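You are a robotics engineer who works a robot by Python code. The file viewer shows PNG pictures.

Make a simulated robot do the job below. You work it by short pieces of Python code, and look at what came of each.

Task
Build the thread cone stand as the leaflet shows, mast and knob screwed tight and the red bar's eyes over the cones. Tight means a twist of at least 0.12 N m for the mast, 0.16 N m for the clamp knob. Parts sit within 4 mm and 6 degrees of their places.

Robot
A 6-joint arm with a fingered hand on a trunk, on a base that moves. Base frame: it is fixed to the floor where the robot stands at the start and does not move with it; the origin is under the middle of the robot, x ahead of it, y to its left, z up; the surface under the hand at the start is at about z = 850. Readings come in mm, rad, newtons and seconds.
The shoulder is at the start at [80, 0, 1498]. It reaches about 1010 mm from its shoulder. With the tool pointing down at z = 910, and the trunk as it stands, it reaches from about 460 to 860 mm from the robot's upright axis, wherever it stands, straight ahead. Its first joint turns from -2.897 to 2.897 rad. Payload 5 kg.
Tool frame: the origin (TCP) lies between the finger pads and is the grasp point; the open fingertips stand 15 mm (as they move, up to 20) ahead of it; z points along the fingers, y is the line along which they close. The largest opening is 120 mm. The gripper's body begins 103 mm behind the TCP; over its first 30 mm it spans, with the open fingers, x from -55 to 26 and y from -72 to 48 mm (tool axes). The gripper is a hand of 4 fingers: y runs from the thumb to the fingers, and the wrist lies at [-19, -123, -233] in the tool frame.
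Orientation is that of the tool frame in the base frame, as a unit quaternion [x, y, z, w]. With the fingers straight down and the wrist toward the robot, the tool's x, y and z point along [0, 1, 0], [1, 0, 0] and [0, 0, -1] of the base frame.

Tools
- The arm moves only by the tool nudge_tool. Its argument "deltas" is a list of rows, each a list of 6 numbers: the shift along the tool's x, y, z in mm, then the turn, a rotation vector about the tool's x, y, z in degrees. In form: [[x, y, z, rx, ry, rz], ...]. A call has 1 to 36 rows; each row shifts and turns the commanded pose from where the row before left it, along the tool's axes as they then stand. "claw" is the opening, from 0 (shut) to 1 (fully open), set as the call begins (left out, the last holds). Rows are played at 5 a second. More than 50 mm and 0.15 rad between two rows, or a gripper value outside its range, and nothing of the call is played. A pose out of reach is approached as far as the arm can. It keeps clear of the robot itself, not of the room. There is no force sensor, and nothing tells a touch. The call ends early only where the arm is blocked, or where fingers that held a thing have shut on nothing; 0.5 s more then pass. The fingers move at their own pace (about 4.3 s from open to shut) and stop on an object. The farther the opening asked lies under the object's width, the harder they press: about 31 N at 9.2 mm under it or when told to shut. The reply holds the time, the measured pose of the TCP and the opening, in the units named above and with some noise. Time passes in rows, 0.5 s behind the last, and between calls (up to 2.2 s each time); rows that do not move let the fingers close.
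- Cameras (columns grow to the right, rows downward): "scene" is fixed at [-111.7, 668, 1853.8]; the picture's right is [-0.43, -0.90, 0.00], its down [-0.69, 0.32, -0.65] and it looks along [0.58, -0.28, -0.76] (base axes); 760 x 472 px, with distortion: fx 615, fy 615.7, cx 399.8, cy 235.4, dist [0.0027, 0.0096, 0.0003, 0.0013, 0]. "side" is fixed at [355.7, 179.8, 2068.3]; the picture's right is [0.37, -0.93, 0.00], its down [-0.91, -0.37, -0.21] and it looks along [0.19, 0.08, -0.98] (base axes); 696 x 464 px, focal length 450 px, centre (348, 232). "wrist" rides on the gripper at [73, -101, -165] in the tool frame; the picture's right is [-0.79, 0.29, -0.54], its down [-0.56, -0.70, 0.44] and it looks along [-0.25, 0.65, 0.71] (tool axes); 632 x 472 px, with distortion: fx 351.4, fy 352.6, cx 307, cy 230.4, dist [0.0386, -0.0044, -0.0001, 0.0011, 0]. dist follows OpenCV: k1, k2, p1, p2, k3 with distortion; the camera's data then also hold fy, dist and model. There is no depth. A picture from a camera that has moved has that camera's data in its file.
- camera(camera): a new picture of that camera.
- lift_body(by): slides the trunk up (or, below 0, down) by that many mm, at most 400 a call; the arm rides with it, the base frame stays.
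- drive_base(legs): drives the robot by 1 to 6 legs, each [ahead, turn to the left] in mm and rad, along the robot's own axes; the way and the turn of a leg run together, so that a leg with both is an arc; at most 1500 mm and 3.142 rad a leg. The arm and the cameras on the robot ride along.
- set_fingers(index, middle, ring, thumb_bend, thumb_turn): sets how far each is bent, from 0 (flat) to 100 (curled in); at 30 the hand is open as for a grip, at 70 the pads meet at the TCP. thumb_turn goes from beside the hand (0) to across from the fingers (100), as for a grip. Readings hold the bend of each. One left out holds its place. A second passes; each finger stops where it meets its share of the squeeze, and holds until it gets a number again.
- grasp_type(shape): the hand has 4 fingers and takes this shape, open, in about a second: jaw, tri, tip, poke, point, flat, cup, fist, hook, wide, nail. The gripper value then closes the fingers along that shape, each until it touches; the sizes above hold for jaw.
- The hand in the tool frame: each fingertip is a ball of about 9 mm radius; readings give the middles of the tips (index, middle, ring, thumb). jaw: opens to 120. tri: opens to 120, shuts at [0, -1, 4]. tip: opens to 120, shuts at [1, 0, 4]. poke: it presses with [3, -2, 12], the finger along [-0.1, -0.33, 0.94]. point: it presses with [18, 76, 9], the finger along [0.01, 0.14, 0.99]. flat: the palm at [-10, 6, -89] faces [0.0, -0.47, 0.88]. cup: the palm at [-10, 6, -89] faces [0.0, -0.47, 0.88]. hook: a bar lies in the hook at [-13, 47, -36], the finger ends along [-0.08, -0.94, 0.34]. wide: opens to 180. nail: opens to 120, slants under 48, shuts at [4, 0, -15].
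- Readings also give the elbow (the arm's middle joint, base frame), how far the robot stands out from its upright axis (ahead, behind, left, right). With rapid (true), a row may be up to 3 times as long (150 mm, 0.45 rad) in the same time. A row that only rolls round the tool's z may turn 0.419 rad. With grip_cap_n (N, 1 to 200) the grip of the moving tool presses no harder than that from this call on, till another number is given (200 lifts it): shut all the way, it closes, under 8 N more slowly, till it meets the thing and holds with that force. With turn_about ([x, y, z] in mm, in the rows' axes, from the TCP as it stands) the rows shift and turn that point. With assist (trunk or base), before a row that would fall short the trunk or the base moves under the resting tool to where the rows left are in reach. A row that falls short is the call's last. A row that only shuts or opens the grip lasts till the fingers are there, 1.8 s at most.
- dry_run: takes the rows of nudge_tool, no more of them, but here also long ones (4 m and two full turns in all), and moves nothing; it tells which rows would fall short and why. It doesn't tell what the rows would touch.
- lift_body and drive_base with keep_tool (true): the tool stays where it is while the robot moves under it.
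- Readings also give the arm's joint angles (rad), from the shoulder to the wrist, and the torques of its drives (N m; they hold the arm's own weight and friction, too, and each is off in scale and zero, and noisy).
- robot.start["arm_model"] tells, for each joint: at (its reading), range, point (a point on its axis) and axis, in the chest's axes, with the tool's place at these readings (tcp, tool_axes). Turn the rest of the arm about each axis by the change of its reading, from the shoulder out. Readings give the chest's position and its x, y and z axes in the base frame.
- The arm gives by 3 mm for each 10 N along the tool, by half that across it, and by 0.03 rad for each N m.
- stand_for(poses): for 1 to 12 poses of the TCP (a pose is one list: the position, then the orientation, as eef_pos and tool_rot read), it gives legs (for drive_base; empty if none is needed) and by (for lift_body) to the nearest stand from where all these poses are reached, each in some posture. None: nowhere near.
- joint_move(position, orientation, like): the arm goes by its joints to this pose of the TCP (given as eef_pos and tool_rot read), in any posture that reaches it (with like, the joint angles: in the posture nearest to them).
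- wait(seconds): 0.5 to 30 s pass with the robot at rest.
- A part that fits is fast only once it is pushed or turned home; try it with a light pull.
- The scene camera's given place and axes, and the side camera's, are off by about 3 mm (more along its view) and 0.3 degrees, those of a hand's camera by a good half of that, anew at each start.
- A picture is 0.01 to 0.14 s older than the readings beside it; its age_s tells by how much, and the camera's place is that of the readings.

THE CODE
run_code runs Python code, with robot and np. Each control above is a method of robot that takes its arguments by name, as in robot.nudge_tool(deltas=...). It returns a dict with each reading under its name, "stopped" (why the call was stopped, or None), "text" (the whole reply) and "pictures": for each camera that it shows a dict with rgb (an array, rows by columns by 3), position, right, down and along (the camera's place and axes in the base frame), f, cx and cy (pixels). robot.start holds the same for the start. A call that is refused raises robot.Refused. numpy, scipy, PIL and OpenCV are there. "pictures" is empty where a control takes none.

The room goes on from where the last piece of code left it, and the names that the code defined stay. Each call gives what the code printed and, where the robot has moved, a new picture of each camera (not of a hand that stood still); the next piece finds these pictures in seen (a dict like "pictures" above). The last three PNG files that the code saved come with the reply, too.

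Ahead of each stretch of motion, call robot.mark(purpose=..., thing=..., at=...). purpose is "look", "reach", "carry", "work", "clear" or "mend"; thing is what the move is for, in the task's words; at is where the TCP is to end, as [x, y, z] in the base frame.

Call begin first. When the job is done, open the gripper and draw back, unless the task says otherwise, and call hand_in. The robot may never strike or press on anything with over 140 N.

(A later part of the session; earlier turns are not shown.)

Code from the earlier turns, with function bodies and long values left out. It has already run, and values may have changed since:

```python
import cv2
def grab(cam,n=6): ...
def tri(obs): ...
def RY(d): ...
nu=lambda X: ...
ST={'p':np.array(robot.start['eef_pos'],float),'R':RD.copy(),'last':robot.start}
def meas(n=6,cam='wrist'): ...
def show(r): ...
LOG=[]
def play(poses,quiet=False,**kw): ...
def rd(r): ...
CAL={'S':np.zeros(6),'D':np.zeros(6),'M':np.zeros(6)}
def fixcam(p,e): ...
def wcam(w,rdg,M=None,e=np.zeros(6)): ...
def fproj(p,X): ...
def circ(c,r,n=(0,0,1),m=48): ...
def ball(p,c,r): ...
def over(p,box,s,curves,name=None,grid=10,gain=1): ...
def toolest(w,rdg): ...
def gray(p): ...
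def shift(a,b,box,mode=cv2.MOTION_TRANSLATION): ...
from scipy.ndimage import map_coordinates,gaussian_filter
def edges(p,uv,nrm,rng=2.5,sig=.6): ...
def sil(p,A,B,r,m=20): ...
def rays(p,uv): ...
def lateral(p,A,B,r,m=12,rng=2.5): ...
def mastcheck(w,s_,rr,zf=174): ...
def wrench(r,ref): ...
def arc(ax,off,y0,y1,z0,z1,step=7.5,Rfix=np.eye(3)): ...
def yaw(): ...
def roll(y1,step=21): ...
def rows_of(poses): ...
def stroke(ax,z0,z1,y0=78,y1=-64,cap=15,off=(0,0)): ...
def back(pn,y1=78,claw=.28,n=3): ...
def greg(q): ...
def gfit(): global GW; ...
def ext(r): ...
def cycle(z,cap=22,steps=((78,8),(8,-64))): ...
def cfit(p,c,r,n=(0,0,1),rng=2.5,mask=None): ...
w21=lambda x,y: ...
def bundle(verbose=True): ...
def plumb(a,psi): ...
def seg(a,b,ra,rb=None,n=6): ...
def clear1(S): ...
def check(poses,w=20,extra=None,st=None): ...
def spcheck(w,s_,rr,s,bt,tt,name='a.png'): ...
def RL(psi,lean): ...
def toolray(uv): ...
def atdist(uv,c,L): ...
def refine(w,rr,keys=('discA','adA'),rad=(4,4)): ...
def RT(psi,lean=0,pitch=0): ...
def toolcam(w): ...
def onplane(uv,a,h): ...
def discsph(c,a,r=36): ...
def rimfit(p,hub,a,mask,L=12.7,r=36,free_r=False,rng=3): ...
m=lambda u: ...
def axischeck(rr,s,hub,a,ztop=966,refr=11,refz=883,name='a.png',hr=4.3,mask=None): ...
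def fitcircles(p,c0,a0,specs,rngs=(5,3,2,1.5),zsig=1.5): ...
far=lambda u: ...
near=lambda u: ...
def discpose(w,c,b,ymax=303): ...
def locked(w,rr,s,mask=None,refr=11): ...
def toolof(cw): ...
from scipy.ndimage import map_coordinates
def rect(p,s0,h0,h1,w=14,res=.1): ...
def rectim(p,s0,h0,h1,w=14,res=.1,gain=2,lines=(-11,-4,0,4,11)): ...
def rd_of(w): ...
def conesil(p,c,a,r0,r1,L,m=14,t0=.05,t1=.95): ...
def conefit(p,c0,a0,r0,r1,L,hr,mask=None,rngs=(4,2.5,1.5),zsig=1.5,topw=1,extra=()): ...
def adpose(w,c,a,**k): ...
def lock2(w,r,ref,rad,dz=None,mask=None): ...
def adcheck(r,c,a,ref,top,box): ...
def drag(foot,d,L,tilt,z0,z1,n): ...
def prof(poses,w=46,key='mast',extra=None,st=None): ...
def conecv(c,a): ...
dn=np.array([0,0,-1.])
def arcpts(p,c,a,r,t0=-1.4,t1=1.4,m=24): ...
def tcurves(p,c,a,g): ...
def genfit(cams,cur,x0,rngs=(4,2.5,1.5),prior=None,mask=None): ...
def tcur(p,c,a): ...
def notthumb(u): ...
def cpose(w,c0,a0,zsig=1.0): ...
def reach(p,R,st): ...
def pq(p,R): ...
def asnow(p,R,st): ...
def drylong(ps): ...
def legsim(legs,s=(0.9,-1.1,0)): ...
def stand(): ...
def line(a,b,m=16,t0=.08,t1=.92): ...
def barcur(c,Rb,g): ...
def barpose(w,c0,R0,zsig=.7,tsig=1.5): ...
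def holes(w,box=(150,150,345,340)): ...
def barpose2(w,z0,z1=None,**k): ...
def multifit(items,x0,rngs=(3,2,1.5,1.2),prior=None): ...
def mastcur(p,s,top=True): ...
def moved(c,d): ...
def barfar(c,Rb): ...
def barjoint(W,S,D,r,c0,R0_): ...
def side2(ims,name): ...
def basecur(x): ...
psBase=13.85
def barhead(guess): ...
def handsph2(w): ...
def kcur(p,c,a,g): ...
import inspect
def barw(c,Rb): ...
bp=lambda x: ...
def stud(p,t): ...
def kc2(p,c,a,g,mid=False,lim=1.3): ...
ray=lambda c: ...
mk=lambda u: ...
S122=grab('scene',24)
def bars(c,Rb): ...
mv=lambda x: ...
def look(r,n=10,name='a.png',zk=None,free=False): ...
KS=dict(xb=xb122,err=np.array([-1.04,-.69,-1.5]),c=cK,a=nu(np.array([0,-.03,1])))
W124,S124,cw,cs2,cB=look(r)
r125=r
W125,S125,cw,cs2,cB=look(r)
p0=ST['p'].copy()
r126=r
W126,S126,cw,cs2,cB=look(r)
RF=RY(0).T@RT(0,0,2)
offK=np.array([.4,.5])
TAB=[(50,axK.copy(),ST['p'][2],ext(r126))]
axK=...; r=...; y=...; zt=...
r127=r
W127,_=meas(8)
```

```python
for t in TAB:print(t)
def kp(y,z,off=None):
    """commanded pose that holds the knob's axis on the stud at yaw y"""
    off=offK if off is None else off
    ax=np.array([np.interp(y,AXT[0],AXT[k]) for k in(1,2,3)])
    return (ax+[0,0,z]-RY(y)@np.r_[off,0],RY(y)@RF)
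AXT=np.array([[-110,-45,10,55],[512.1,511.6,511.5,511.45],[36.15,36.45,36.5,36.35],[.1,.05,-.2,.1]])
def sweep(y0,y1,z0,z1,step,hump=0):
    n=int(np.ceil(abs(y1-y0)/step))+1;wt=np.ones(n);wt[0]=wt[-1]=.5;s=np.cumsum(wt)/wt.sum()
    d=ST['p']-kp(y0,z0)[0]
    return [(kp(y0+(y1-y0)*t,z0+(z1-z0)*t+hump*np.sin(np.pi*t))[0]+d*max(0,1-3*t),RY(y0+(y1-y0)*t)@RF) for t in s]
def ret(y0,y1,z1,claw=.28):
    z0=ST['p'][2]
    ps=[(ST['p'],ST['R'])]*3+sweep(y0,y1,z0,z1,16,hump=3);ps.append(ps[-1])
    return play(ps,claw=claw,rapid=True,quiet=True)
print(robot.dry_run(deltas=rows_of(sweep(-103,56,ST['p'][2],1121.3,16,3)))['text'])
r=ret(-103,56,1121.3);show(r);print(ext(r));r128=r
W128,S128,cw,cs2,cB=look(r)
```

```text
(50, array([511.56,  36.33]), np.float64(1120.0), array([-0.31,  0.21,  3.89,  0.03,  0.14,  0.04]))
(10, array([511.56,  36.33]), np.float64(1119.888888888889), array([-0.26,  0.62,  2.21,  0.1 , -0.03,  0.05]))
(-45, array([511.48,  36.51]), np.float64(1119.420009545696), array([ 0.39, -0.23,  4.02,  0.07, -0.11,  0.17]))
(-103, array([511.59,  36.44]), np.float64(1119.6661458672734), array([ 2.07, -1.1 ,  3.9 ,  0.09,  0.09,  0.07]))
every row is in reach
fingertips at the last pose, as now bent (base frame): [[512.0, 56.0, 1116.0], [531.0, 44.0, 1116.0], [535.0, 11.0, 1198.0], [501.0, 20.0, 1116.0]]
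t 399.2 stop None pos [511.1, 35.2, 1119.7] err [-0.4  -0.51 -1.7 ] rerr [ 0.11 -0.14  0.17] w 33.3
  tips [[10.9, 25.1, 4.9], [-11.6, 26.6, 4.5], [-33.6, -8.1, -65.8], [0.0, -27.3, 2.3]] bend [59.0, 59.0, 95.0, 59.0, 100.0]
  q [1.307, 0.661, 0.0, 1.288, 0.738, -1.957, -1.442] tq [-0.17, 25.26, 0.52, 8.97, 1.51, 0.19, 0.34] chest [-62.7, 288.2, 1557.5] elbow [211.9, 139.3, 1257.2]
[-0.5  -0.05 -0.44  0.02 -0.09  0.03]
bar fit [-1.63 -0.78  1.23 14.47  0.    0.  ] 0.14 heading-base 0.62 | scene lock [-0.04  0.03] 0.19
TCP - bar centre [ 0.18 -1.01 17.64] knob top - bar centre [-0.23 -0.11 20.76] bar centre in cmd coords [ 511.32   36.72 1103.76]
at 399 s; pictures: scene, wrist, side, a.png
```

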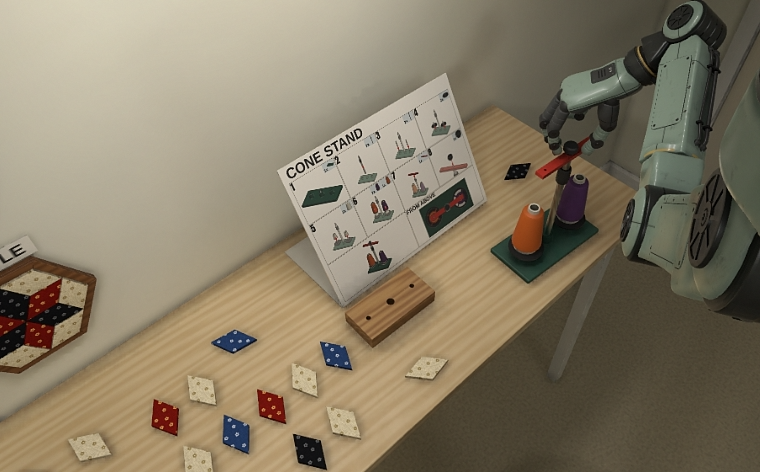

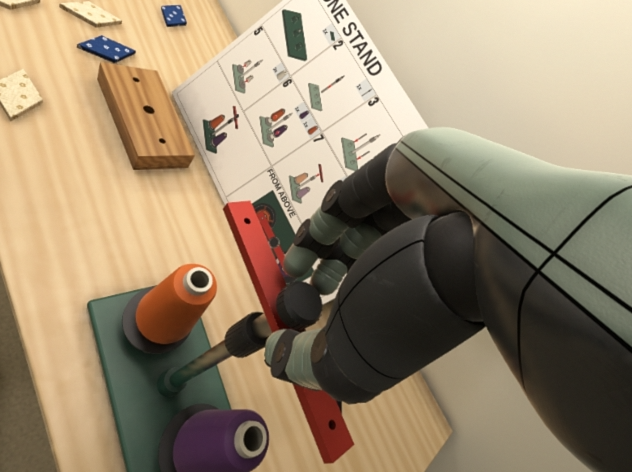

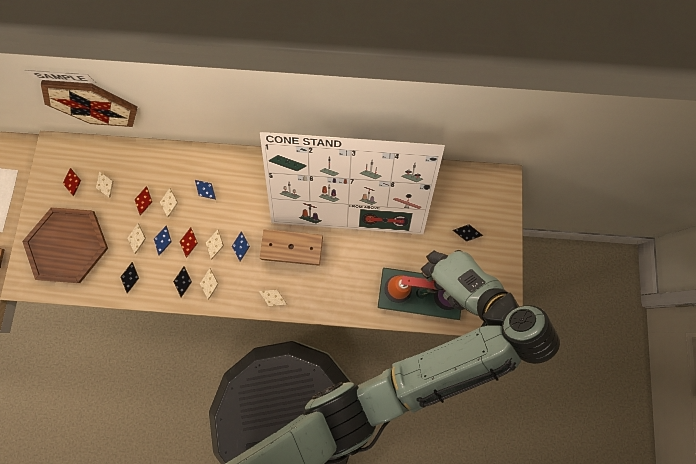

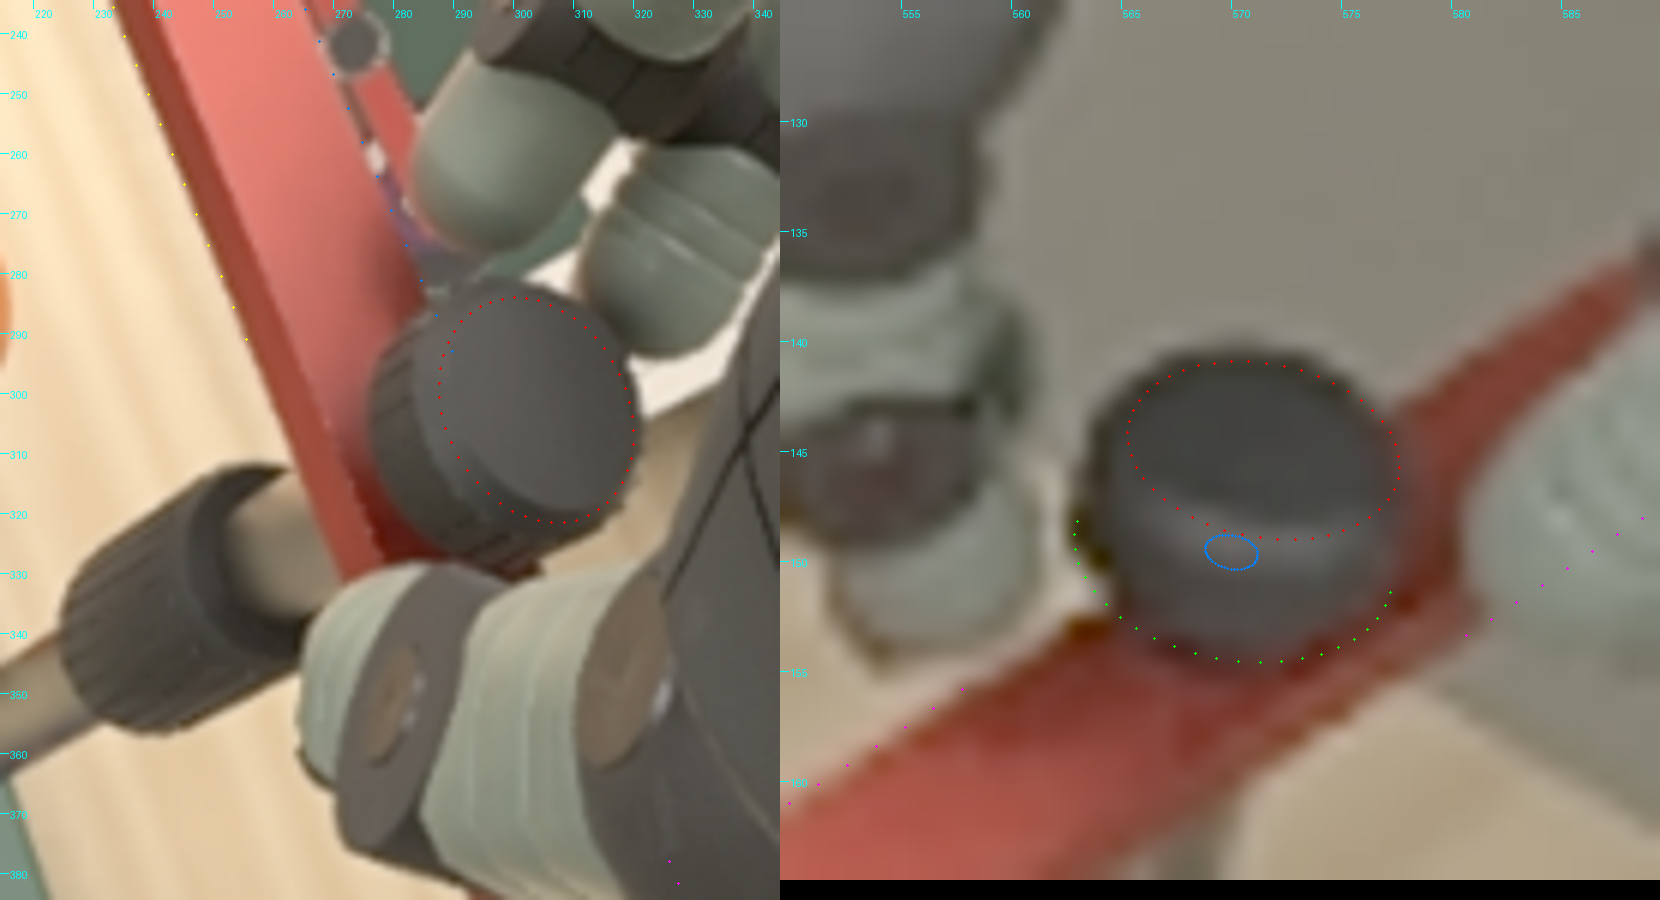

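```python
G3=[10.85,12.9,2.1,11.6]
def kheight(cw,cB,h0,name=None):
    v=cw['position']-cB;side=nu(np.array([-v[1],v[0],0.]))
    x,e=genfit([cw],lambda p,x:kc2(p,cB+[0,0,x[0]]+x[1]*side,dn,G3),[h0,0],rngs=(2.5,1.5,1.2),mask=lambda u:u[:,1]<325)
    print('knob top over bar',x,round(e,2));return x[0],over(cw,(262,268,335,341),11,kc2(cw,cB+[0,0,x[0]]+x[1]*side,dn,G3,True),gain=1.9)
h128,im=kheight(cw,cB,21.3)
p_,R_=toolof(cw);T_=np.array(r['fingertips'])@R_.T+p_
print(T_-cB)
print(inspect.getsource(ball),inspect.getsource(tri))
side2([im,over(cw,(255,235,350,390),6,[circ(t,9,cw['position']-t) for t in T_[[0,1,3]]],gain=1.5)],'a.png')
over(cs2,(545,125,605,165),24,[circ(t,9,cs2['position']-t) for t in T_[[0,1,3]]]+[circ(cB,8.5),circ(cB+[0,0,h128],10.85)],'b.png',grid=5,gain=2)
```

```text
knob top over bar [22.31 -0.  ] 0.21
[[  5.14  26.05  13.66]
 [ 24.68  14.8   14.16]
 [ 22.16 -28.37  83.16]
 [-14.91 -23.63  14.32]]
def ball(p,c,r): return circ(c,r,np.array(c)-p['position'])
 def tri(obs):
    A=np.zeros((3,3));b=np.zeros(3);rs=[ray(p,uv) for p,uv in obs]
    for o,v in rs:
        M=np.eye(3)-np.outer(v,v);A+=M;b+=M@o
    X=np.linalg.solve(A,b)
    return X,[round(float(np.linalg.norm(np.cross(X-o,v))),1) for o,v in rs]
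at 399 s; pictures: a.png, b.png
```

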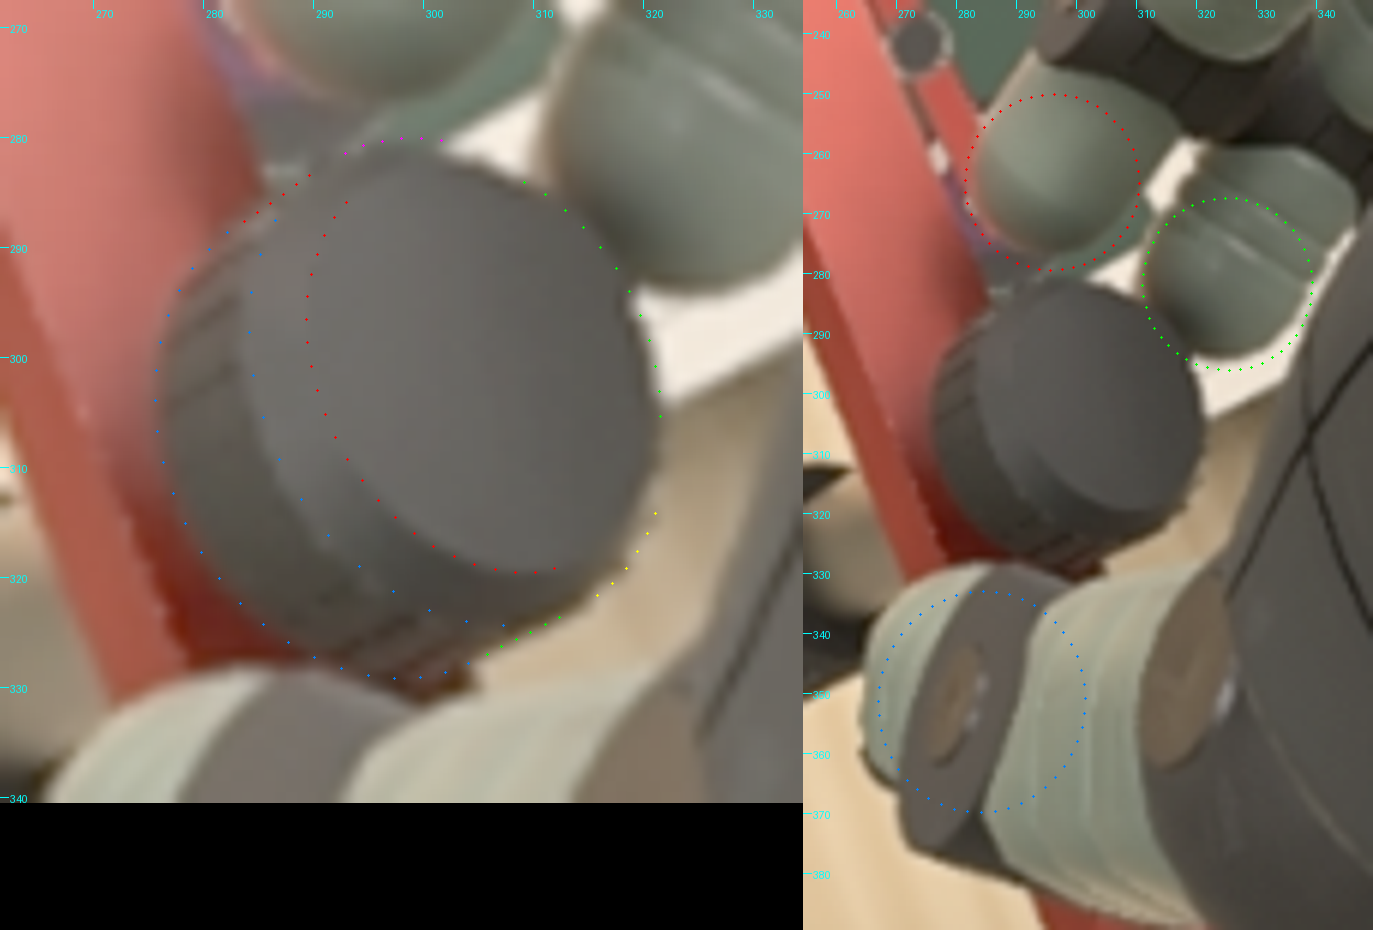

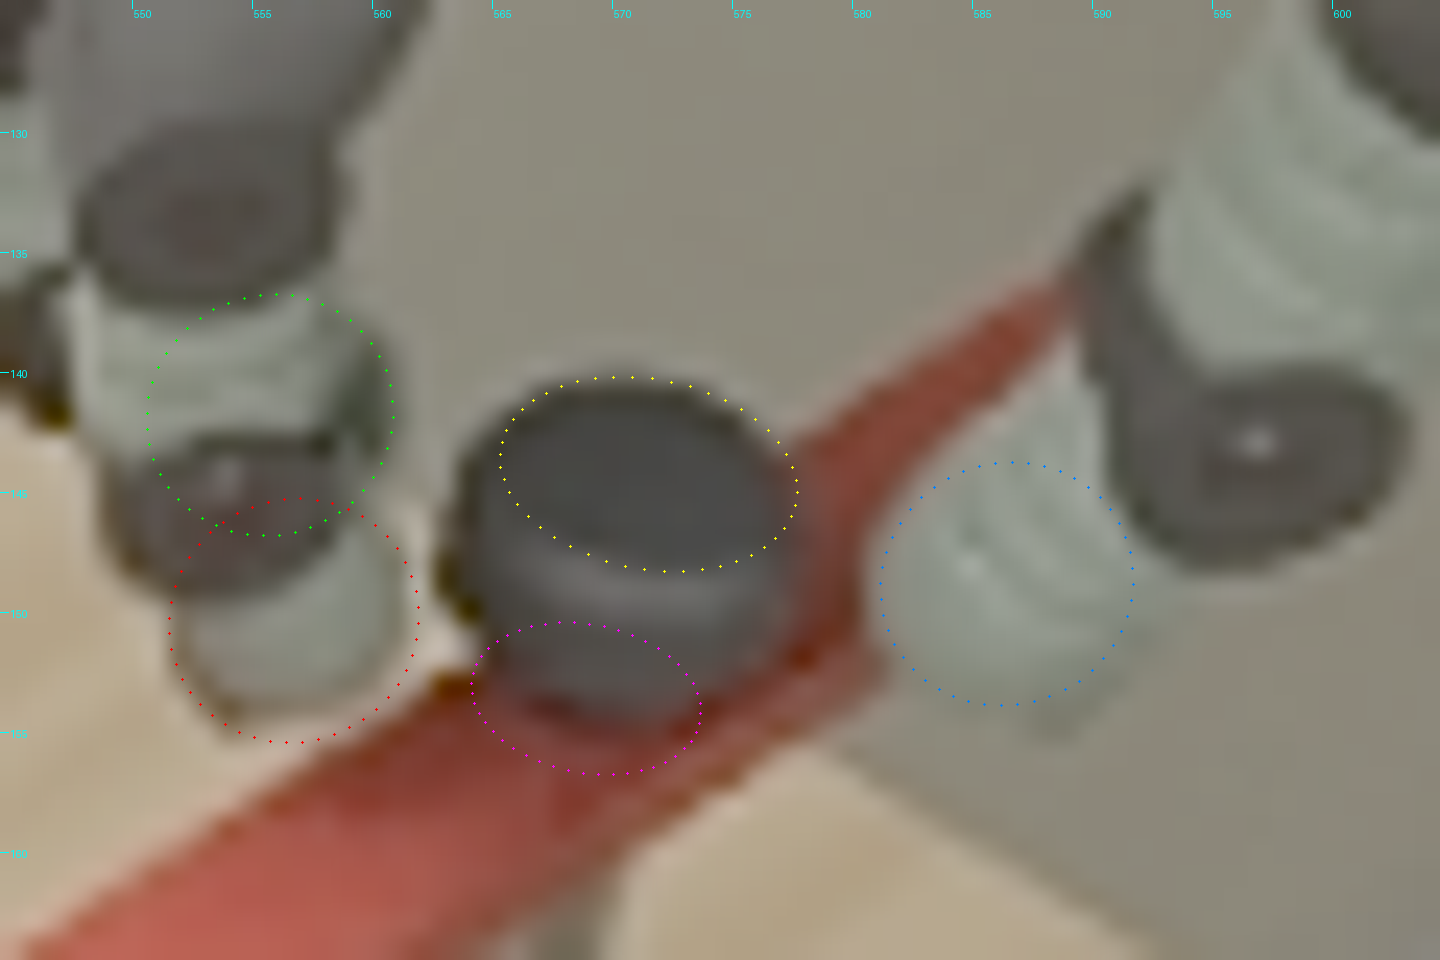

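```python
import linecache,re,textwrap
src=None
for k,v in list(linecache.cache.items()):
    if k.startswith('code') and len(v)>2:
        L=v[2]
        for i,l in enumerate(L):
            if l.startswith('def ray('):
                j=i+1
                while j<len(L) and L[j].startswith((' ','\t')):j+=1
                src=''.join(x if x.endswith('\n') else x+'\n' for x in L[i:j]);print(k,src)
if src: exec(src)
from scipy.ndimage import binary_dilation
def fitbar(W,r,hd=14.4):
    cw=wcam(W,rd(r));I=W['rgb'].astype(float);red=binary_dilation((I[...,0]>1.6*I[...,1])&(I[...,0]>1.6*I[...,2]),iterations=3)
    def msk(u):
        ui=np.clip(np.round(u).astype(int),0,[631,471]);return red[ui[:,1],ui[:,0]]&(u[:,1]<468)
    x,e=multifit([(lambda x:cw,lambda p,x:barw(*bp(x)),msk,1,1.2)],[-1.4,-.6,.6,hd,0,0],rngs=(3.5,2.5,1.5,1.2),prior=lambda x:np.r_[x[4]/.1,x[5]/.1])
    cB=bp(x)[0];print('heading-base',round(x[3]-psBase,2),'e',round(e,2),'TCP-bar',toolof(cw)[0]-cB);return cw,cB,x[3]
def kh(cw,cB,h0,vmax=314):
    v=cw['position']-cB;side=nu(np.array([-v[1],v[0],0.]))
    x,e=genfit([cw],lambda p,x:kc2(p,cB+[0,0,x[0]]+x[1]*side,dn,G3)[:3],[h0,0],rngs=(2.5,1.5,1.2),mask=lambda u:u[:,1]<vmax,prior=lambda x:[x[1]/.1]);return x[0]
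for W_,r_ in ((W125,r125),(W126,r126),(W128,r128)):
    c_,b_,_=fitbar(W_,r_);print(kh(c_,b_,22))
```

```text
code4 def ray(p,uv):
    K,d=Kd(p)
    x=cv2.undistortPoints(np.array([[uv]],float),K,d)[0,0]
    v=Rc(p)@np.array([x[0],x[1],1.]); return np.array(p['position'],float),v/np.linalg.norm(v)

heading-base 0.58 e 0.16 TCP-bar [ 0.45 -0.55 19.74]
24.15179057823523
heading-base 0.51 e 0.14 TCP-bar [ 0.45 -0.26 18.18]
22.945163389908803
heading-base 0.62 e 0.14 TCP-bar [ 0.16 -1.01 17.67]
22.378881091649767
at 399 s; pictures: none, as the robot has not moved
```

```python
HK=[22.38]
def stroke(y1=-104,dz=-.9,cap=10,y0=56):
    z0=ST['p'][2]
    ps=[(ST['p'],ST['R'])]*3+sweep(y0,y1,z0,z0+dz,8.2)
    r=play(ps,claw=0,grip_cap_n=cap,quiet=True);F=ext(r)
    print('stroke',r['clock'],r['stopped'],'F',F,'err',np.array(r['eef_pos'])-ST['p'],r['fingertips'],r['gripper_width'])
    return r,F
def backm(z,y0=-104,hd=14.4):
    r=ret(y0,56,z);W,_=meas(8);c_,b_,hd=fitbar(W,r,hd);h=kh(c_,b_,HK[-1]-.5);HK.append(round(float(h),2));print('  knob',HK);return r,W,c_,b_,hd
for i in range(2):
    r,F=stroke()
    if r['stopped'] or np.linalg.norm(F[:2])>4.5 or r['fingertips'][3][0]<-1.5: break
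    r,W,c_,b_,hd=backm(1121.3)
    if abs(hd-14.4)>1: break
r129=r
```

```text
stroke 405.3 None F [-0.5   0.01 -1.72 -0.16 -0.02  0.02] err [ 0.61  1.14 -1.4 ] [[12.4, 15.3, 4.5], [-11.5, 16.1, 5.8], [-32.8, -5.6, -76.6], [0.7, -19.3, 4.1]] 16.2
heading-base 0.42 e 0.15 TCP-bar [ 0.39 -0.25 18.62]
  knob [22.38, 21.85]
stroke 415.8 None F [-0.76 -3.15 -1.99  0.01 -0.1   0.07] err [ 1.01  2.04 -1.4 ] [[12.2, 14.2, 5.1], [-10.8, 17.5, 4.5], [-32.7, -5.2, -76.6], [0.0, -19.8, 3.2]] 16.8
heading-base 0.49 e 0.14 TCP-bar [ 1.91 -0.18 18.28]
  knob [22.38, 21.85, 21.25]
at 420 s; pictures: scene, wrist, side
```

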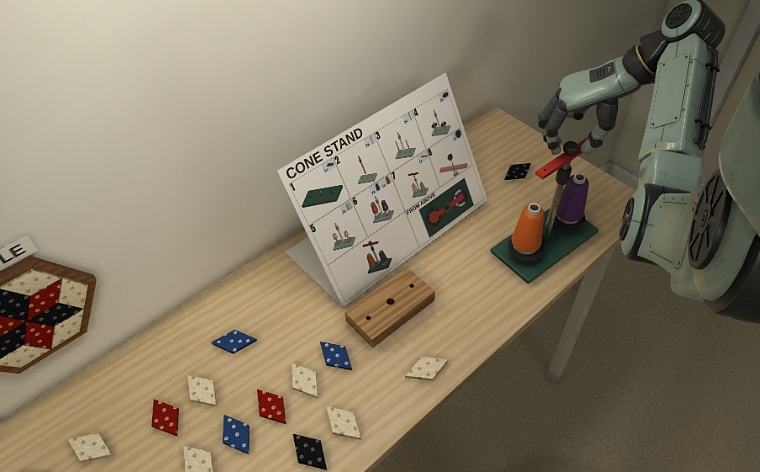

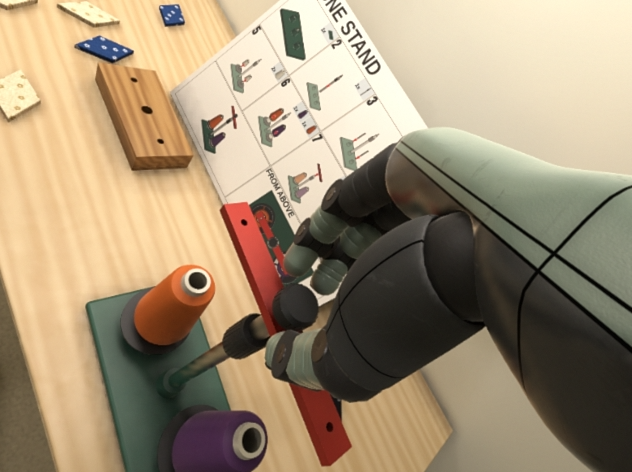

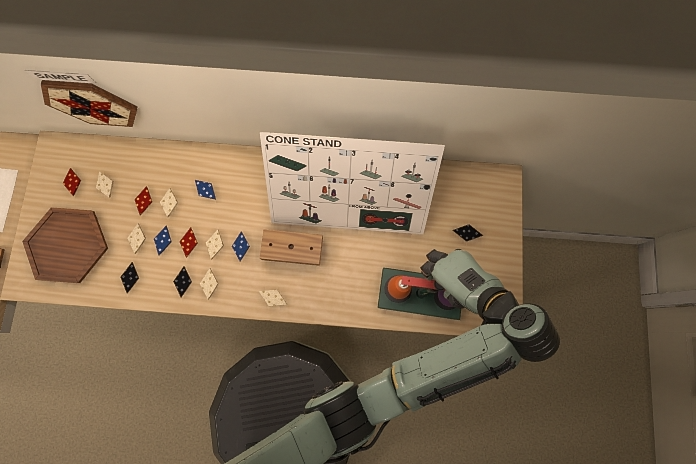

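```python
S129=grab('scene',24);W129=W
def shiftim(A,B,box):
    a=np.asarray(A.get('f32',A['rgb']),np.float32).mean(2)[box[1]:box[3],box[0]:box[2]];b=np.asarray(B.get('f32',B['rgb']),np.float32).mean(2)[box[1]:box[3],box[0]:box[2]]
    M_=np.eye(2,3,dtype=np.float32);cc,M_=cv2.findTransformECC(a,b,M_,cv2.MOTION_TRANSLATION,(3,100,1e-6),None,3);return M_[:,2],round(cc,3)
for box in ((488,235,540,285),(570,210,602,240),(533,160,562,182),(370,225,430,270)):print(box,shiftim(S128,S129,box),shiftim(S122,S129,box))
print([ (l[2]['chest position'],round(np.degrees(np.arctan2(l[2]['chest axes'][0][1],l[2]['chest axes'][0][0])),2)) for l in LOG[-9:]])
side2([over(fixcam(S_,CAL['S']),(555,133,587,163),20,[],grid=5,gain=2.4) for S_ in (S126,S128,S129)],'a.png')
def lum(S_):
    I=np.asarray(S_.get('f32',S_['rgb']),float);return I@[.299,.587,.114]
for S_ in (S124,S126,S128,S129):print(np.round(lum(S_)[150:161,568:572].mean(1)),np.round(lum(S_)[137:145,569:573].mean(1)))
print(np.round(lum(S122)[135:143,572:576].mean(1)),np.round(lum(S122)[121:129,572:576].mean(1)))
```

```text
(488, 235, 540, 285) (array([0., 0.], dtype=float32), 1.0) (array([0., 0.], dtype=float32), 1.0)
(570, 210, 602, 240) (array([ 0.01, -0.01], dtype=float32), 1.0) (array([0.03, 0.03], dtype=float32), 0.999)
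(533, 160, 562, 182) (array([0.  , 0.02], dtype=float32), 1.0) (array([ 0.08, -0.09], dtype=float32), 0.991)
(370, 225, 430, 270) (array([ 0., -0.], dtype=float32), 1.0) (array([ 0., -0.], dtype=float32), 1.0)
[([-62.8, 288.3, 1555.8], np.float64(32.2)), ([-62.5, 288.5, 1555.8], np.float64(32.2)), ([-62.3, 288.0, 1555.8], np.float64(32.19)), ([-62.3, 288.2, 1557.5], np.float64(32.19)), ([-62.7, 288.2, 1557.5], np.float64(32.19)), ([-62.8, 288.4, 1557.5], np.float64(32.19)), ([-63.2, 288.0, 1557.0], np.float64(32.19)), ([-62.0, 287.8, 1556.1], np.float64(32.19)), ([-62.9, 288.0, 1556.9], np.float64(32.19))]
[18. 21.  9. 15. 28. 32. 33. 33. 39. 39. 47.] [78. 57. 13. 18. 19. 19. 20. 20.]
[28. 21. 24. 23. 15. 23. 29. 29. 33. 38. 47.] [74. 75. 81. 34. 15. 19. 19. 20.]
[33. 24. 24. 25. 18. 20. 29. 30. 35. 38. 46.] [74. 74. 78. 59. 17. 19. 19. 20.]
[39. 27. 25. 26. 22. 18. 32. 34. 39. 38. 46.] [74. 74. 76. 77. 19. 18. 21. 21.]
[22. 22. 23. 19. 30. 70. 76. 74.] [74. 74. 77. 60. 17. 18. 20. 20.]
at 420 s; pictures: a.png
```

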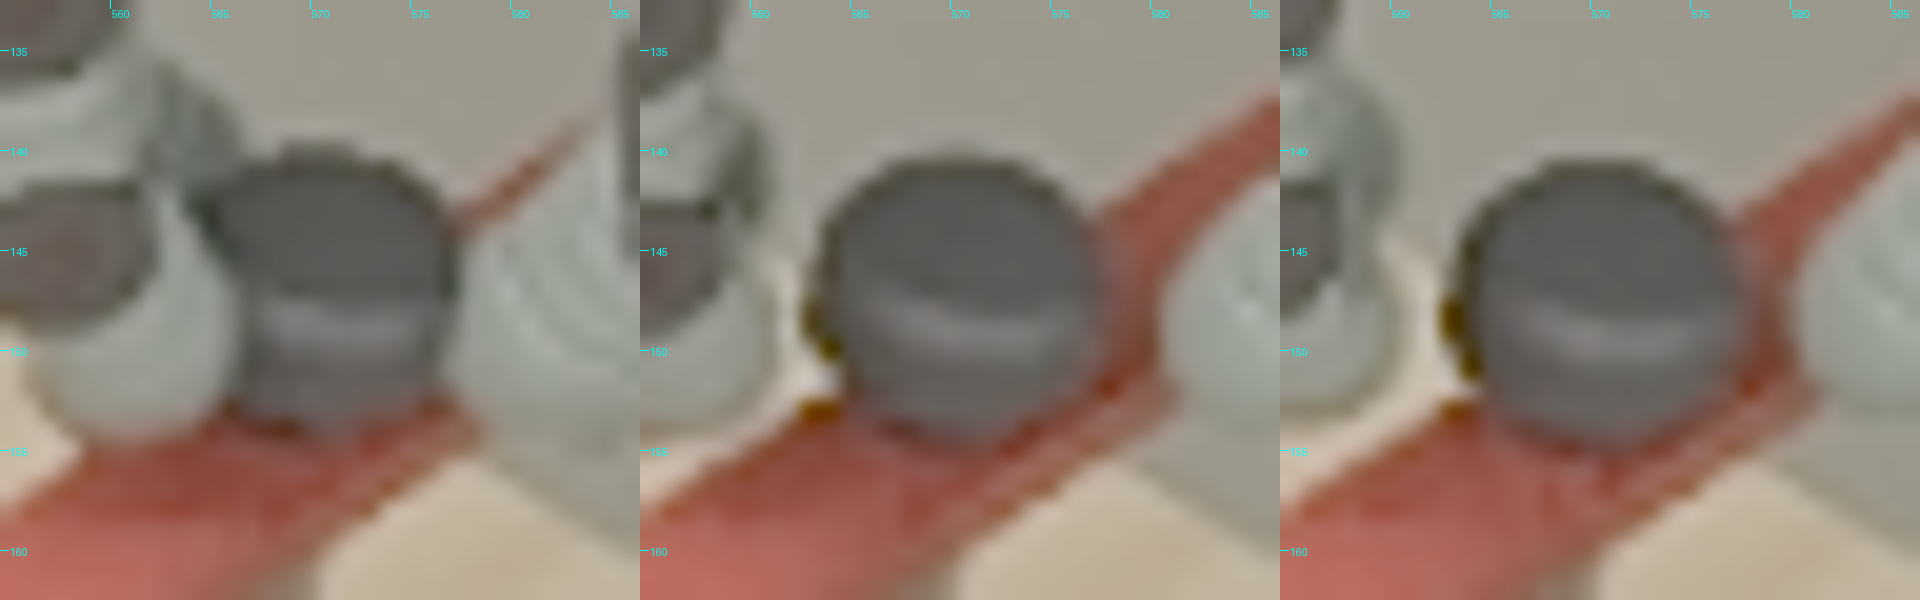

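```python
def stroke(c_,b_,segs=(-104,),cap=6,y0=56,zt=18.0):
    d=np.array([.25,-.65,zt])-(toolof(c_)[0]-b_);d=np.clip(.8*d,-1.8,1.8)
    pn=ST['p']+d;pre=[(pn,ST['R'])]*4;y=y0;z=pn[2];ok=True
    for y1 in segs:
        keep=ST['p'];ST['p']=pn if pre else ST['p']
        z1=z-(y-y1)*1.1/160;ps=pre+sweep(y,y1,z,z1,8.2);ST['p']=keep
        r=play(ps,claw=0,grip_cap_n=cap,quiet=True);F=ext(r);pre=[];y=y1;z=z1
        print('stroke',y1,r['clock'],r['stopped'],'F',F,'err',np.array(r['eef_pos'])-ST['p'],[r['fingertips'][k] for k in(0,1,3)],r['gripper_width'])
        if r['stopped'] or np.linalg.norm(F[:2])>4.5 or r['fingertips'][3][0]<-1.5 or r['gripper_width']<14: ok=False;break
    return r,ok,y
def ret(y0,y1,z1,claw=.28):
    z0=ST['p'][2]
    ps=[(ST['p'],ST['R'])]*2+sweep(y0,y1,z0,z1,14,hump=3);ps.append(ps[-1])
    return play(ps,claw=claw,rapid=True,quiet=True)
AXT[1,0]=511.9;AXT[2,0]=35.9
for i in range(2):
    r,ok,y=stroke(c_,b_)
    if not ok: break
    r,W,c_,b_,hd=backm(1121.0)
    if abs(hd-14.4)>1: break
r130=r
```

```text
stroke -104 425.3 None F [-2.54  0.62 -0.01  0.06 -0.    0.09] err [ 1.49  1.77 -1.17] [[11.0, 17.8, 5.2], [-12.6, 16.9, 4.9], [0.3, -19.3, 4.4]] 16.0
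heading-base 0.7 e 0.14 TCP-bar [ 2.79  0.97 18.48]
  knob [22.38, 21.85, 21.25, 20.99]
stroke -104 435.1 None F [-3.89 -0.14 -1.07  0.05 -0.07  0.11] err [0.99 0.27 0.19] [[11.6, 17.4, 5.2], [-12.1, 16.6, 4.8], [0.0, -18.8, 4.5]] 17.2
heading-base 0.57 e 0.16 TCP-bar [ 2.11  0.53 18.85]
  knob [22.38, 21.85, 21.25, 20.99, 20.47]
at 440 s; pictures: scene, wrist, side
```

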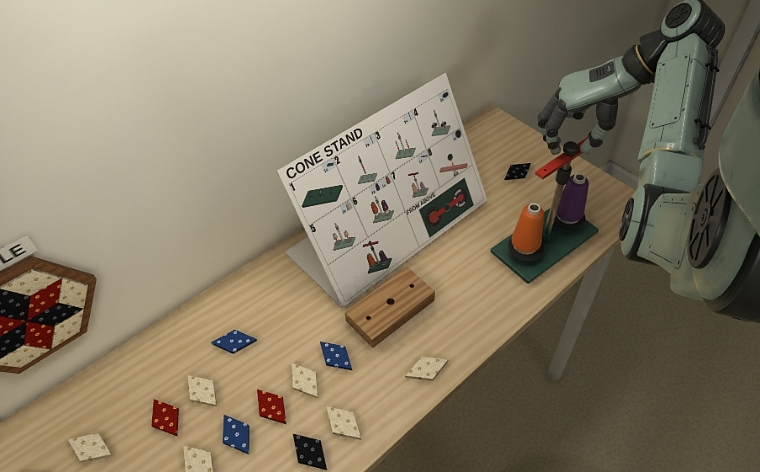

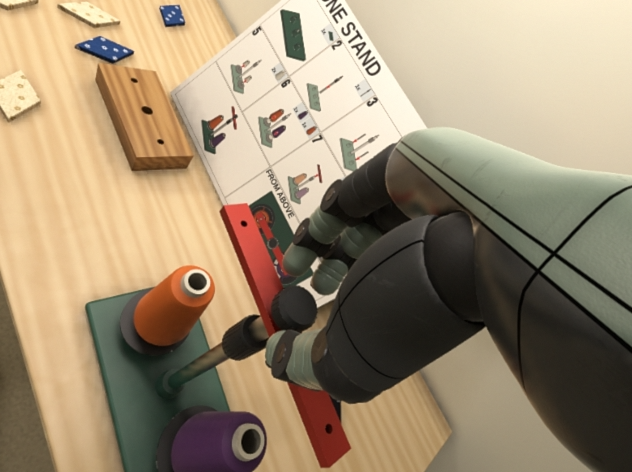

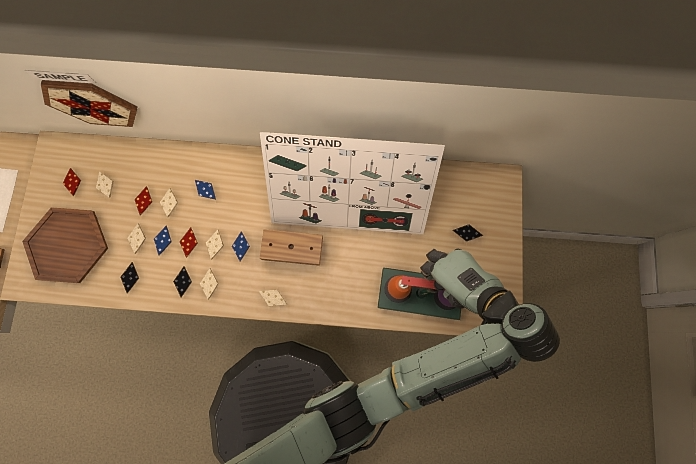

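```python
AXT[1]+=[-1.1,-1.2,-1.3,-1.5];AXT[2]+=[0,-.3,-.6,-.9];AXT[3]+=-.4
r,ok,y=stroke(c_,b_,segs=(-24,-104))
if ok:
    r,W,c_,b_,hd=backm(1121.0)
    if abs(hd-14.4)<1:
        r,ok,y=stroke(c_,b_,segs=(3,-50,-104))
        if ok: r,W,c_,b_,hd=backm(1121.0)
r131=r
```

```text
stroke -24 442.9 None F [-0.32 -1.32 -0.47  0.1  -0.01  0.05] err [2.5  0.81 0.58] [[12.4, 15.4, 4.7], [-11.4, 16.8, 4.3], [0.1, -21.8, 4.1]] 16.6
stroke -104 445.6 None F [-1.58 -0.48 -0.2  -0.1   0.01  0.02] err [2.4  0.9  0.49] [[12.4, 15.4, 4.7], [-12.1, 16.7, 4.1], [0.0, -19.7, 4.5]] 15.4
heading-base 0.44 e 0.15 TCP-bar [ 1.27 -0.48 19.78]
  knob [22.38, 21.85, 21.25, 20.99, 20.47, 20.15]
stroke 3 453.5 None F [-2.08 -1.4  -2.11  0.19  0.05  0.19] err [ 1.85  1.39 -0.05] [[12.1, 16.6, 5.5], [-11.5, 16.3, 4.2], [1.0, -18.8, 2.8]] 17.4
stroke -50 455.5 None F [-2.56 -1.98 -2.15  0.09 -0.14  0.16] err [3.   2.14 0.2 ] [[10.9, 16.8, 3.9], [-11.0, 17.5, 4.6], [1.0, -18.8, 2.8]] 17.3
stroke -104 457.3 None F [-2.1  -0.9  -3.18  0.01 -0.05  0.12] err [2.2  2.5  1.03] [[10.8, 16.3, 4.8], [-11.0, 17.5, 4.6], [1.0, -18.8, 2.8]] 17.6
heading-base 0.48 e 0.15 TCP-bar [ 1.81 -0.6  20.87]
  knob [22.38, 21.85, 21.25, 20.99, 20.47, 20.15, 19.65]
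at 462 s; pictures: scene, wrist, side
```

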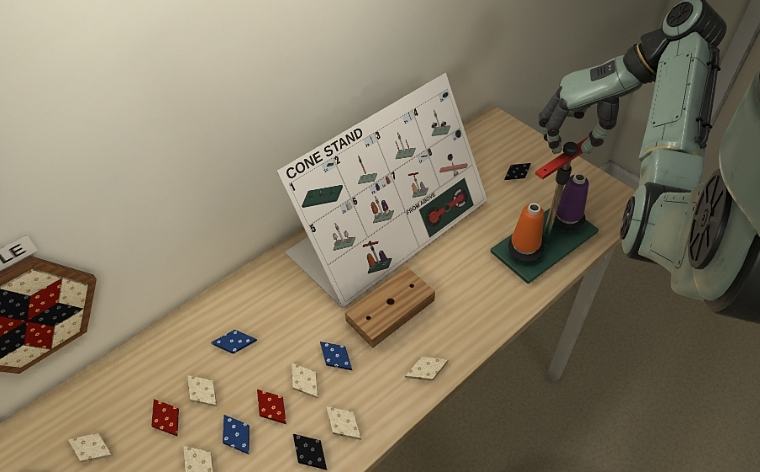

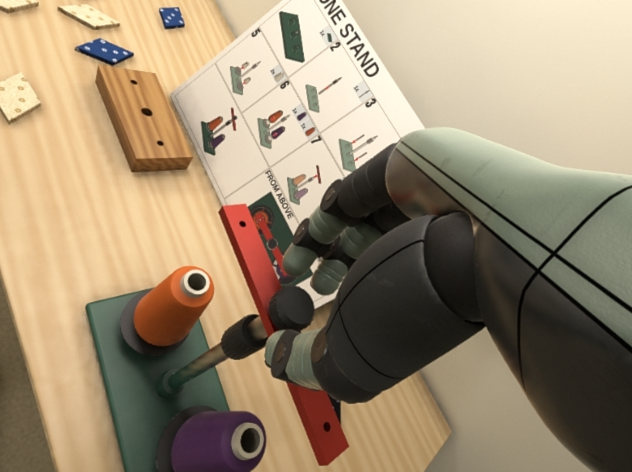

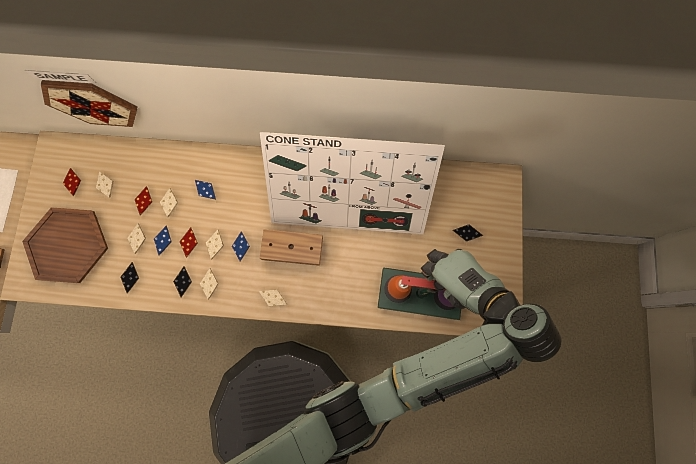

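```python
show(r)
def stroke(c_,b_,segs=(-104,),cap=6,y0=56,zt=17.8):
    d=np.array([.25,-.65,zt])-(toolof(c_)[0]-b_);d=np.clip(.9*d,-3,3);AXT[1]+=d[0];AXT[2]+=d[1]
    pn=ST['p']+d;pre=[(pn,ST['R'])]*4;y=y0;z=pn[2]-np.interp(y0,AXT[0],AXT[3]);ok=True
    for y1 in segs:
        keep=ST['p'];ST['p']=pn if pre else ST['p']
        z1=z-(y-y1)*1.1/160;ps=pre+sweep(y,y1,z,z1,8.2);ST['p']=keep
        r=play(ps,claw=0,grip_cap_n=cap,quiet=True);F=ext(r);pre=[];y=y1;z=z1
        print('stroke',y1,r['clock'],r['stopped'],'F',F,'err',np.array(r['eef_pos'])-ST['p'],[r['fingertips'][k] for k in(0,1,3)],r['gripper_width'])
        if r['stopped'] or np.linalg.norm(F[:2])>4.5 or r['fingertips'][3][0]<-1.2 or r['gripper_width']<14: ok=False;break
    KS['z']=z
    return r,ok,y
```

```text
t 462.2 stop None pos [512.6, 35.8, 1122.2] err [2.6  0.99 1.5 ] rerr [ 0.26 -0.07  0.03] w 32.8
  tips [[11.1, 24.5, 5.5], [-11.5, 26.1, 4.9], [-33.7, -8.0, -65.6], [0.0, -26.8, 3.9]] bend [59.0, 59.0, 95.0, 59.0, 100.0]
  q [1.306, 0.668, 0.0, 1.285, 0.74, -1.958, -1.431] tq [0.01, 24.42, 0.66, 9.38, 1.51, 0.19, 0.32] chest [-62.1, 287.5, 1555.5] elbow [212.8, 137.1, 1260.8]
at 462 s; pictures: none, as the robot has not moved
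```

```python
r,ok,y=stroke(c_,b_,segs=(3,-50,-104))
if ok: r,W,c_,b_,hd=backm(KS['z']+.6)
r132=r
if ok:
    h,im=kheight(c_,b_,HK[-1]);S132=grab('scene',24)
    side2([im,over(fixcam(S132,CAL['S']),(555,133,587,163),26,[],grid=5,gain=2.4)],'a.png')
```

```text
stroke 3 465.1 None F [-1.    1.15 -0.45  0.07 -0.16  0.02] err [1.56 0.84 0.4 ] [[10.1, 17.7, 4.7], [-11.2, 17.3, 4.5], [0.3, -19.1, 3.6]] 20.0
stroke -50 467.1 None F [-0.69  0.74 -1.64  0.04 -0.05  0.05] err [3.1  0.79 1.24] [[10.1, 17.7, 4.7], [-11.2, 17.3, 4.5], [0.1, -20.3, 3.1]] 20.3
stroke -104 469.1 None F [-0.24  2.46 -1.1  -0.11 -0.06  0.12] err [2.71 0.34 1.47] [[10.1, 17.7, 4.7], [-10.6, 17.1, 4.1], [1.0, -20.5, 2.8]] 20.9
heading-base 0.51 e 0.14 TCP-bar [ 0.12 -1.04 17.05]
  knob [22.38, 21.85, 21.25, 20.99, 20.47, 20.15, 19.65, 19.29]
knob top over bar [19.25 -0.  ] 0.17
at 474 s; pictures: scene, wrist, side, a.png
```

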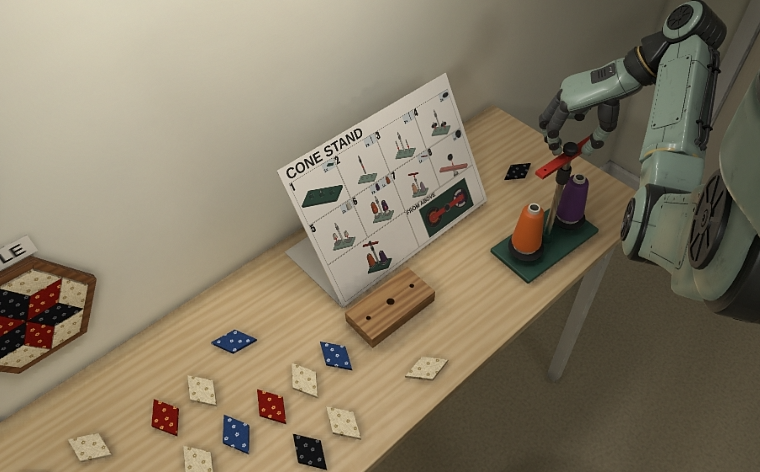

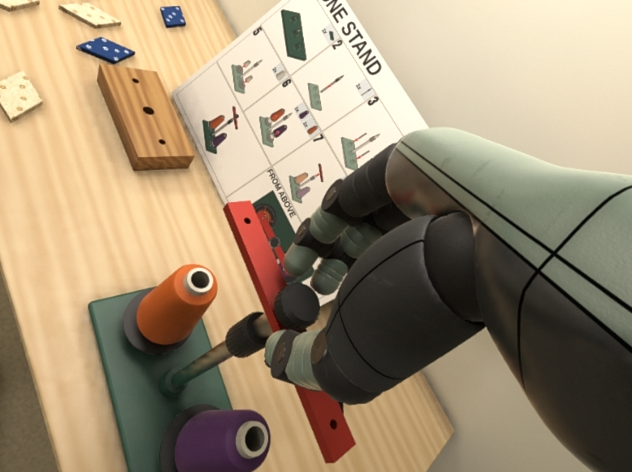

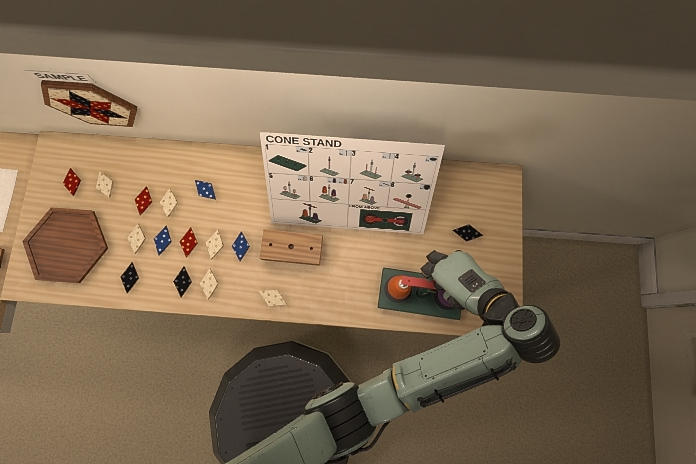

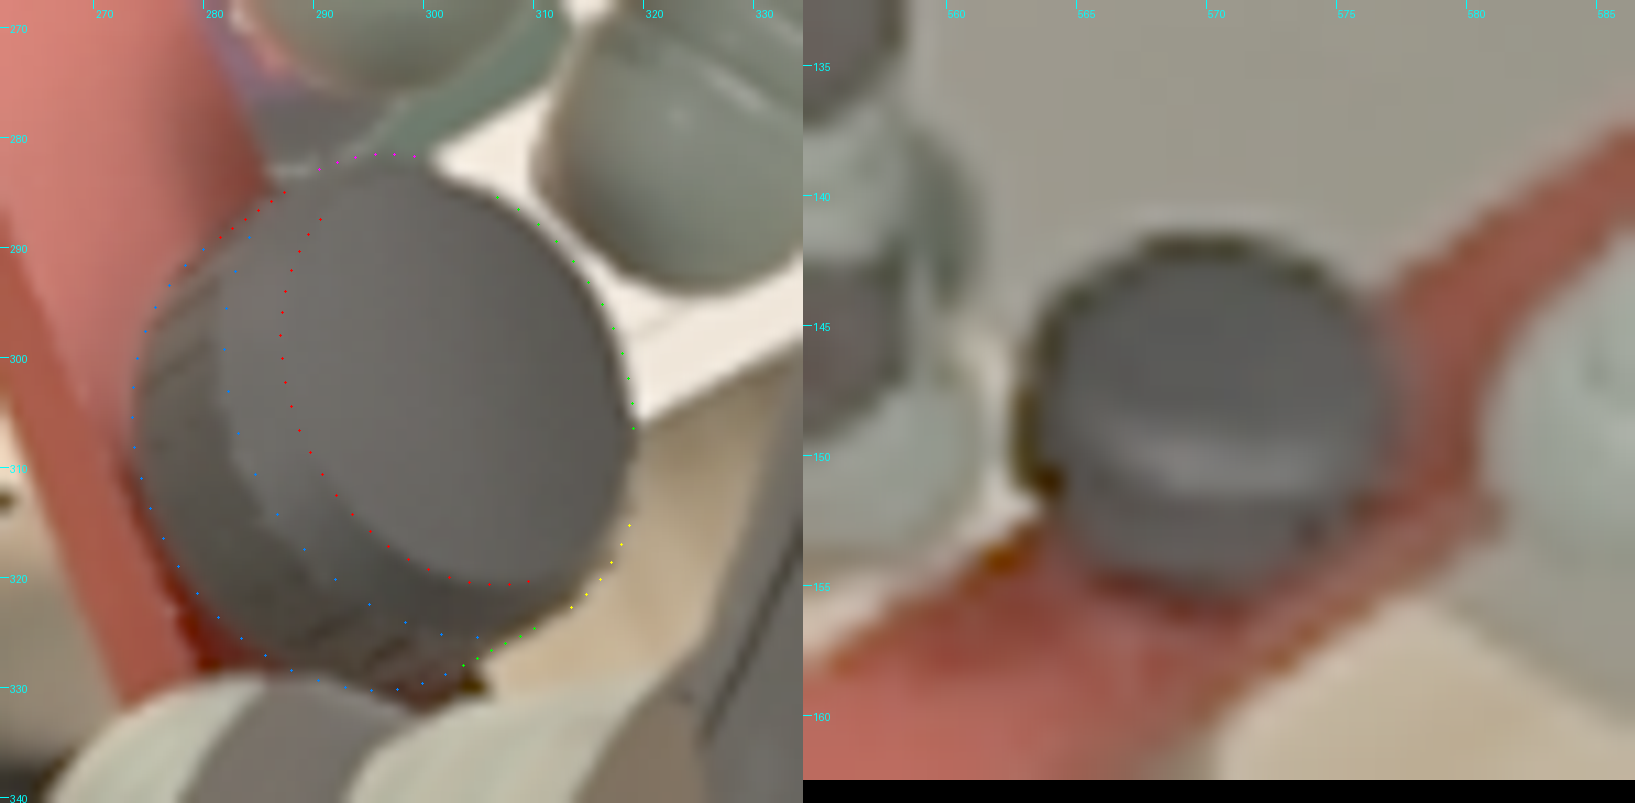

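```python
def quickhead(r):
    W=r['pictures']['wrist'] if 'wrist' in r.get('pictures',{}) else meas(1)[0]
    c=wcam(W,rd(r));p_,R_=toolof(c);I=W['rgb'].astype(float)
    red=gaussian_filter(((I[...,0]>1.6*I[...,1])&(I[...,0]>1.6*I[...,2])&((I[...,1]-I[...,2])<.17*I[...,0])).astype(float),1)
    c0=np.array([511.3,36.4,1101.5]);gs=np.arange(-75,105,.5);sc=[]
    G=np.array([[a*s,b,z] for a in np.arange(28,79,4) for s in(1,-1) for b in(-9,-7,-3,3,7,9) for z in(0,7.6)])
    for g in gs:
        u=fproj(c,c0+G@RY(g).T);sc.append(map_coordinates(red,[u[:,1],u[:,0]],order=1).sum())
    sc=gaussian_filter(np.array(sc),2);return gs[sc.argmax()]
print([quickhead(x) for x in (r126,r127,r128,r132)])
def stroke(c_,b_,segs=(-104,),cap=6,y0=56,zt=17.6,hd0=14.4):
    d=np.array([.25,-.55,zt])-(toolof(c_)[0]-b_);d=np.clip(.9*d,-3,3);AXT[1]+=d[0];AXT[2]+=d[1]
    pn=ST['p']+d;pre=[(pn,ST['R'])]*4;y=y0;z=pn[2]-np.interp(y0,AXT[0],AXT[3]);ok=True
    for y1 in segs:
        keep=ST['p'];ST['p']=pn if pre else ST['p']
        z1=z-(y-y1)*1.1/160;ps=pre+sweep(y,y1,z,z1,8.2);ST['p']=keep
        r=play(ps,claw=0,grip_cap_n=cap,quiet=True);F=ext(r);pre=[];y=y1;z=z1;hq=quickhead(r)
        print('stroke',y1,r['clock'],r['stopped'],'bar',hq,'F',F,'err',np.array(r['eef_pos'])-ST['p'],[r['fingertips'][k] for k in(0,1,3)],r['gripper_width'])
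        if r['stopped'] or np.linalg.norm(F[:2])>4.5 or r['fingertips'][3][0]<-1.2 or r['gripper_width']<14 or abs(hq-hd0)>3: ok=False;break
    KS['z']=z
    return r,ok,y
AXT[2,0]+=.4
r,ok,y=stroke(c_,b_,segs=(3,-50,-104),cap=8)
if ok: r,W,c_,b_,hd=backm(KS['z']+.9)
r133=r
```

```text
[np.float64(9.0), np.float64(-67.0), np.float64(12.5), np.float64(12.0)]
stroke 3 477.2 None bar 11.5 F [-1.8   0.61 -2.16  0.09 -0.05  0.1 ] err [2.65 1.4  1.6 ] [[10.5, 18.0, 3.9], [-12.7, 18.2, 3.6], [1.0, -19.1, 3.1]] 20.8
stroke -50 479.2 None bar 11.5 F [-0.79  0.83 -1.18 -0.03 -0.09 -0.  ] err [4.19 1.42 0.64] [[10.5, 18.0, 3.9], [-11.3, 18.6, 3.9], [-0.4, -18.7, 3.9]] 20.0
stroke -104 481.3 None bar 14.5 F [-0.39  1.   -1.53 -0.14 -0.03  0.01] err [1.   1.24 1.27] [[10.5, 18.0, 3.9], [-11.3, 16.7, 5.2], [-0.3, -19.7, 4.0]] 18.5
heading-base 1.04 e 0.14 TCP-bar [ 0.77 -1.13 18.23]
  knob [22.38, 21.85, 21.25, 20.99, 20.47, 20.15, 19.65, 19.29, 18.88]
at 486 s; pictures: scene, wrist, side
```

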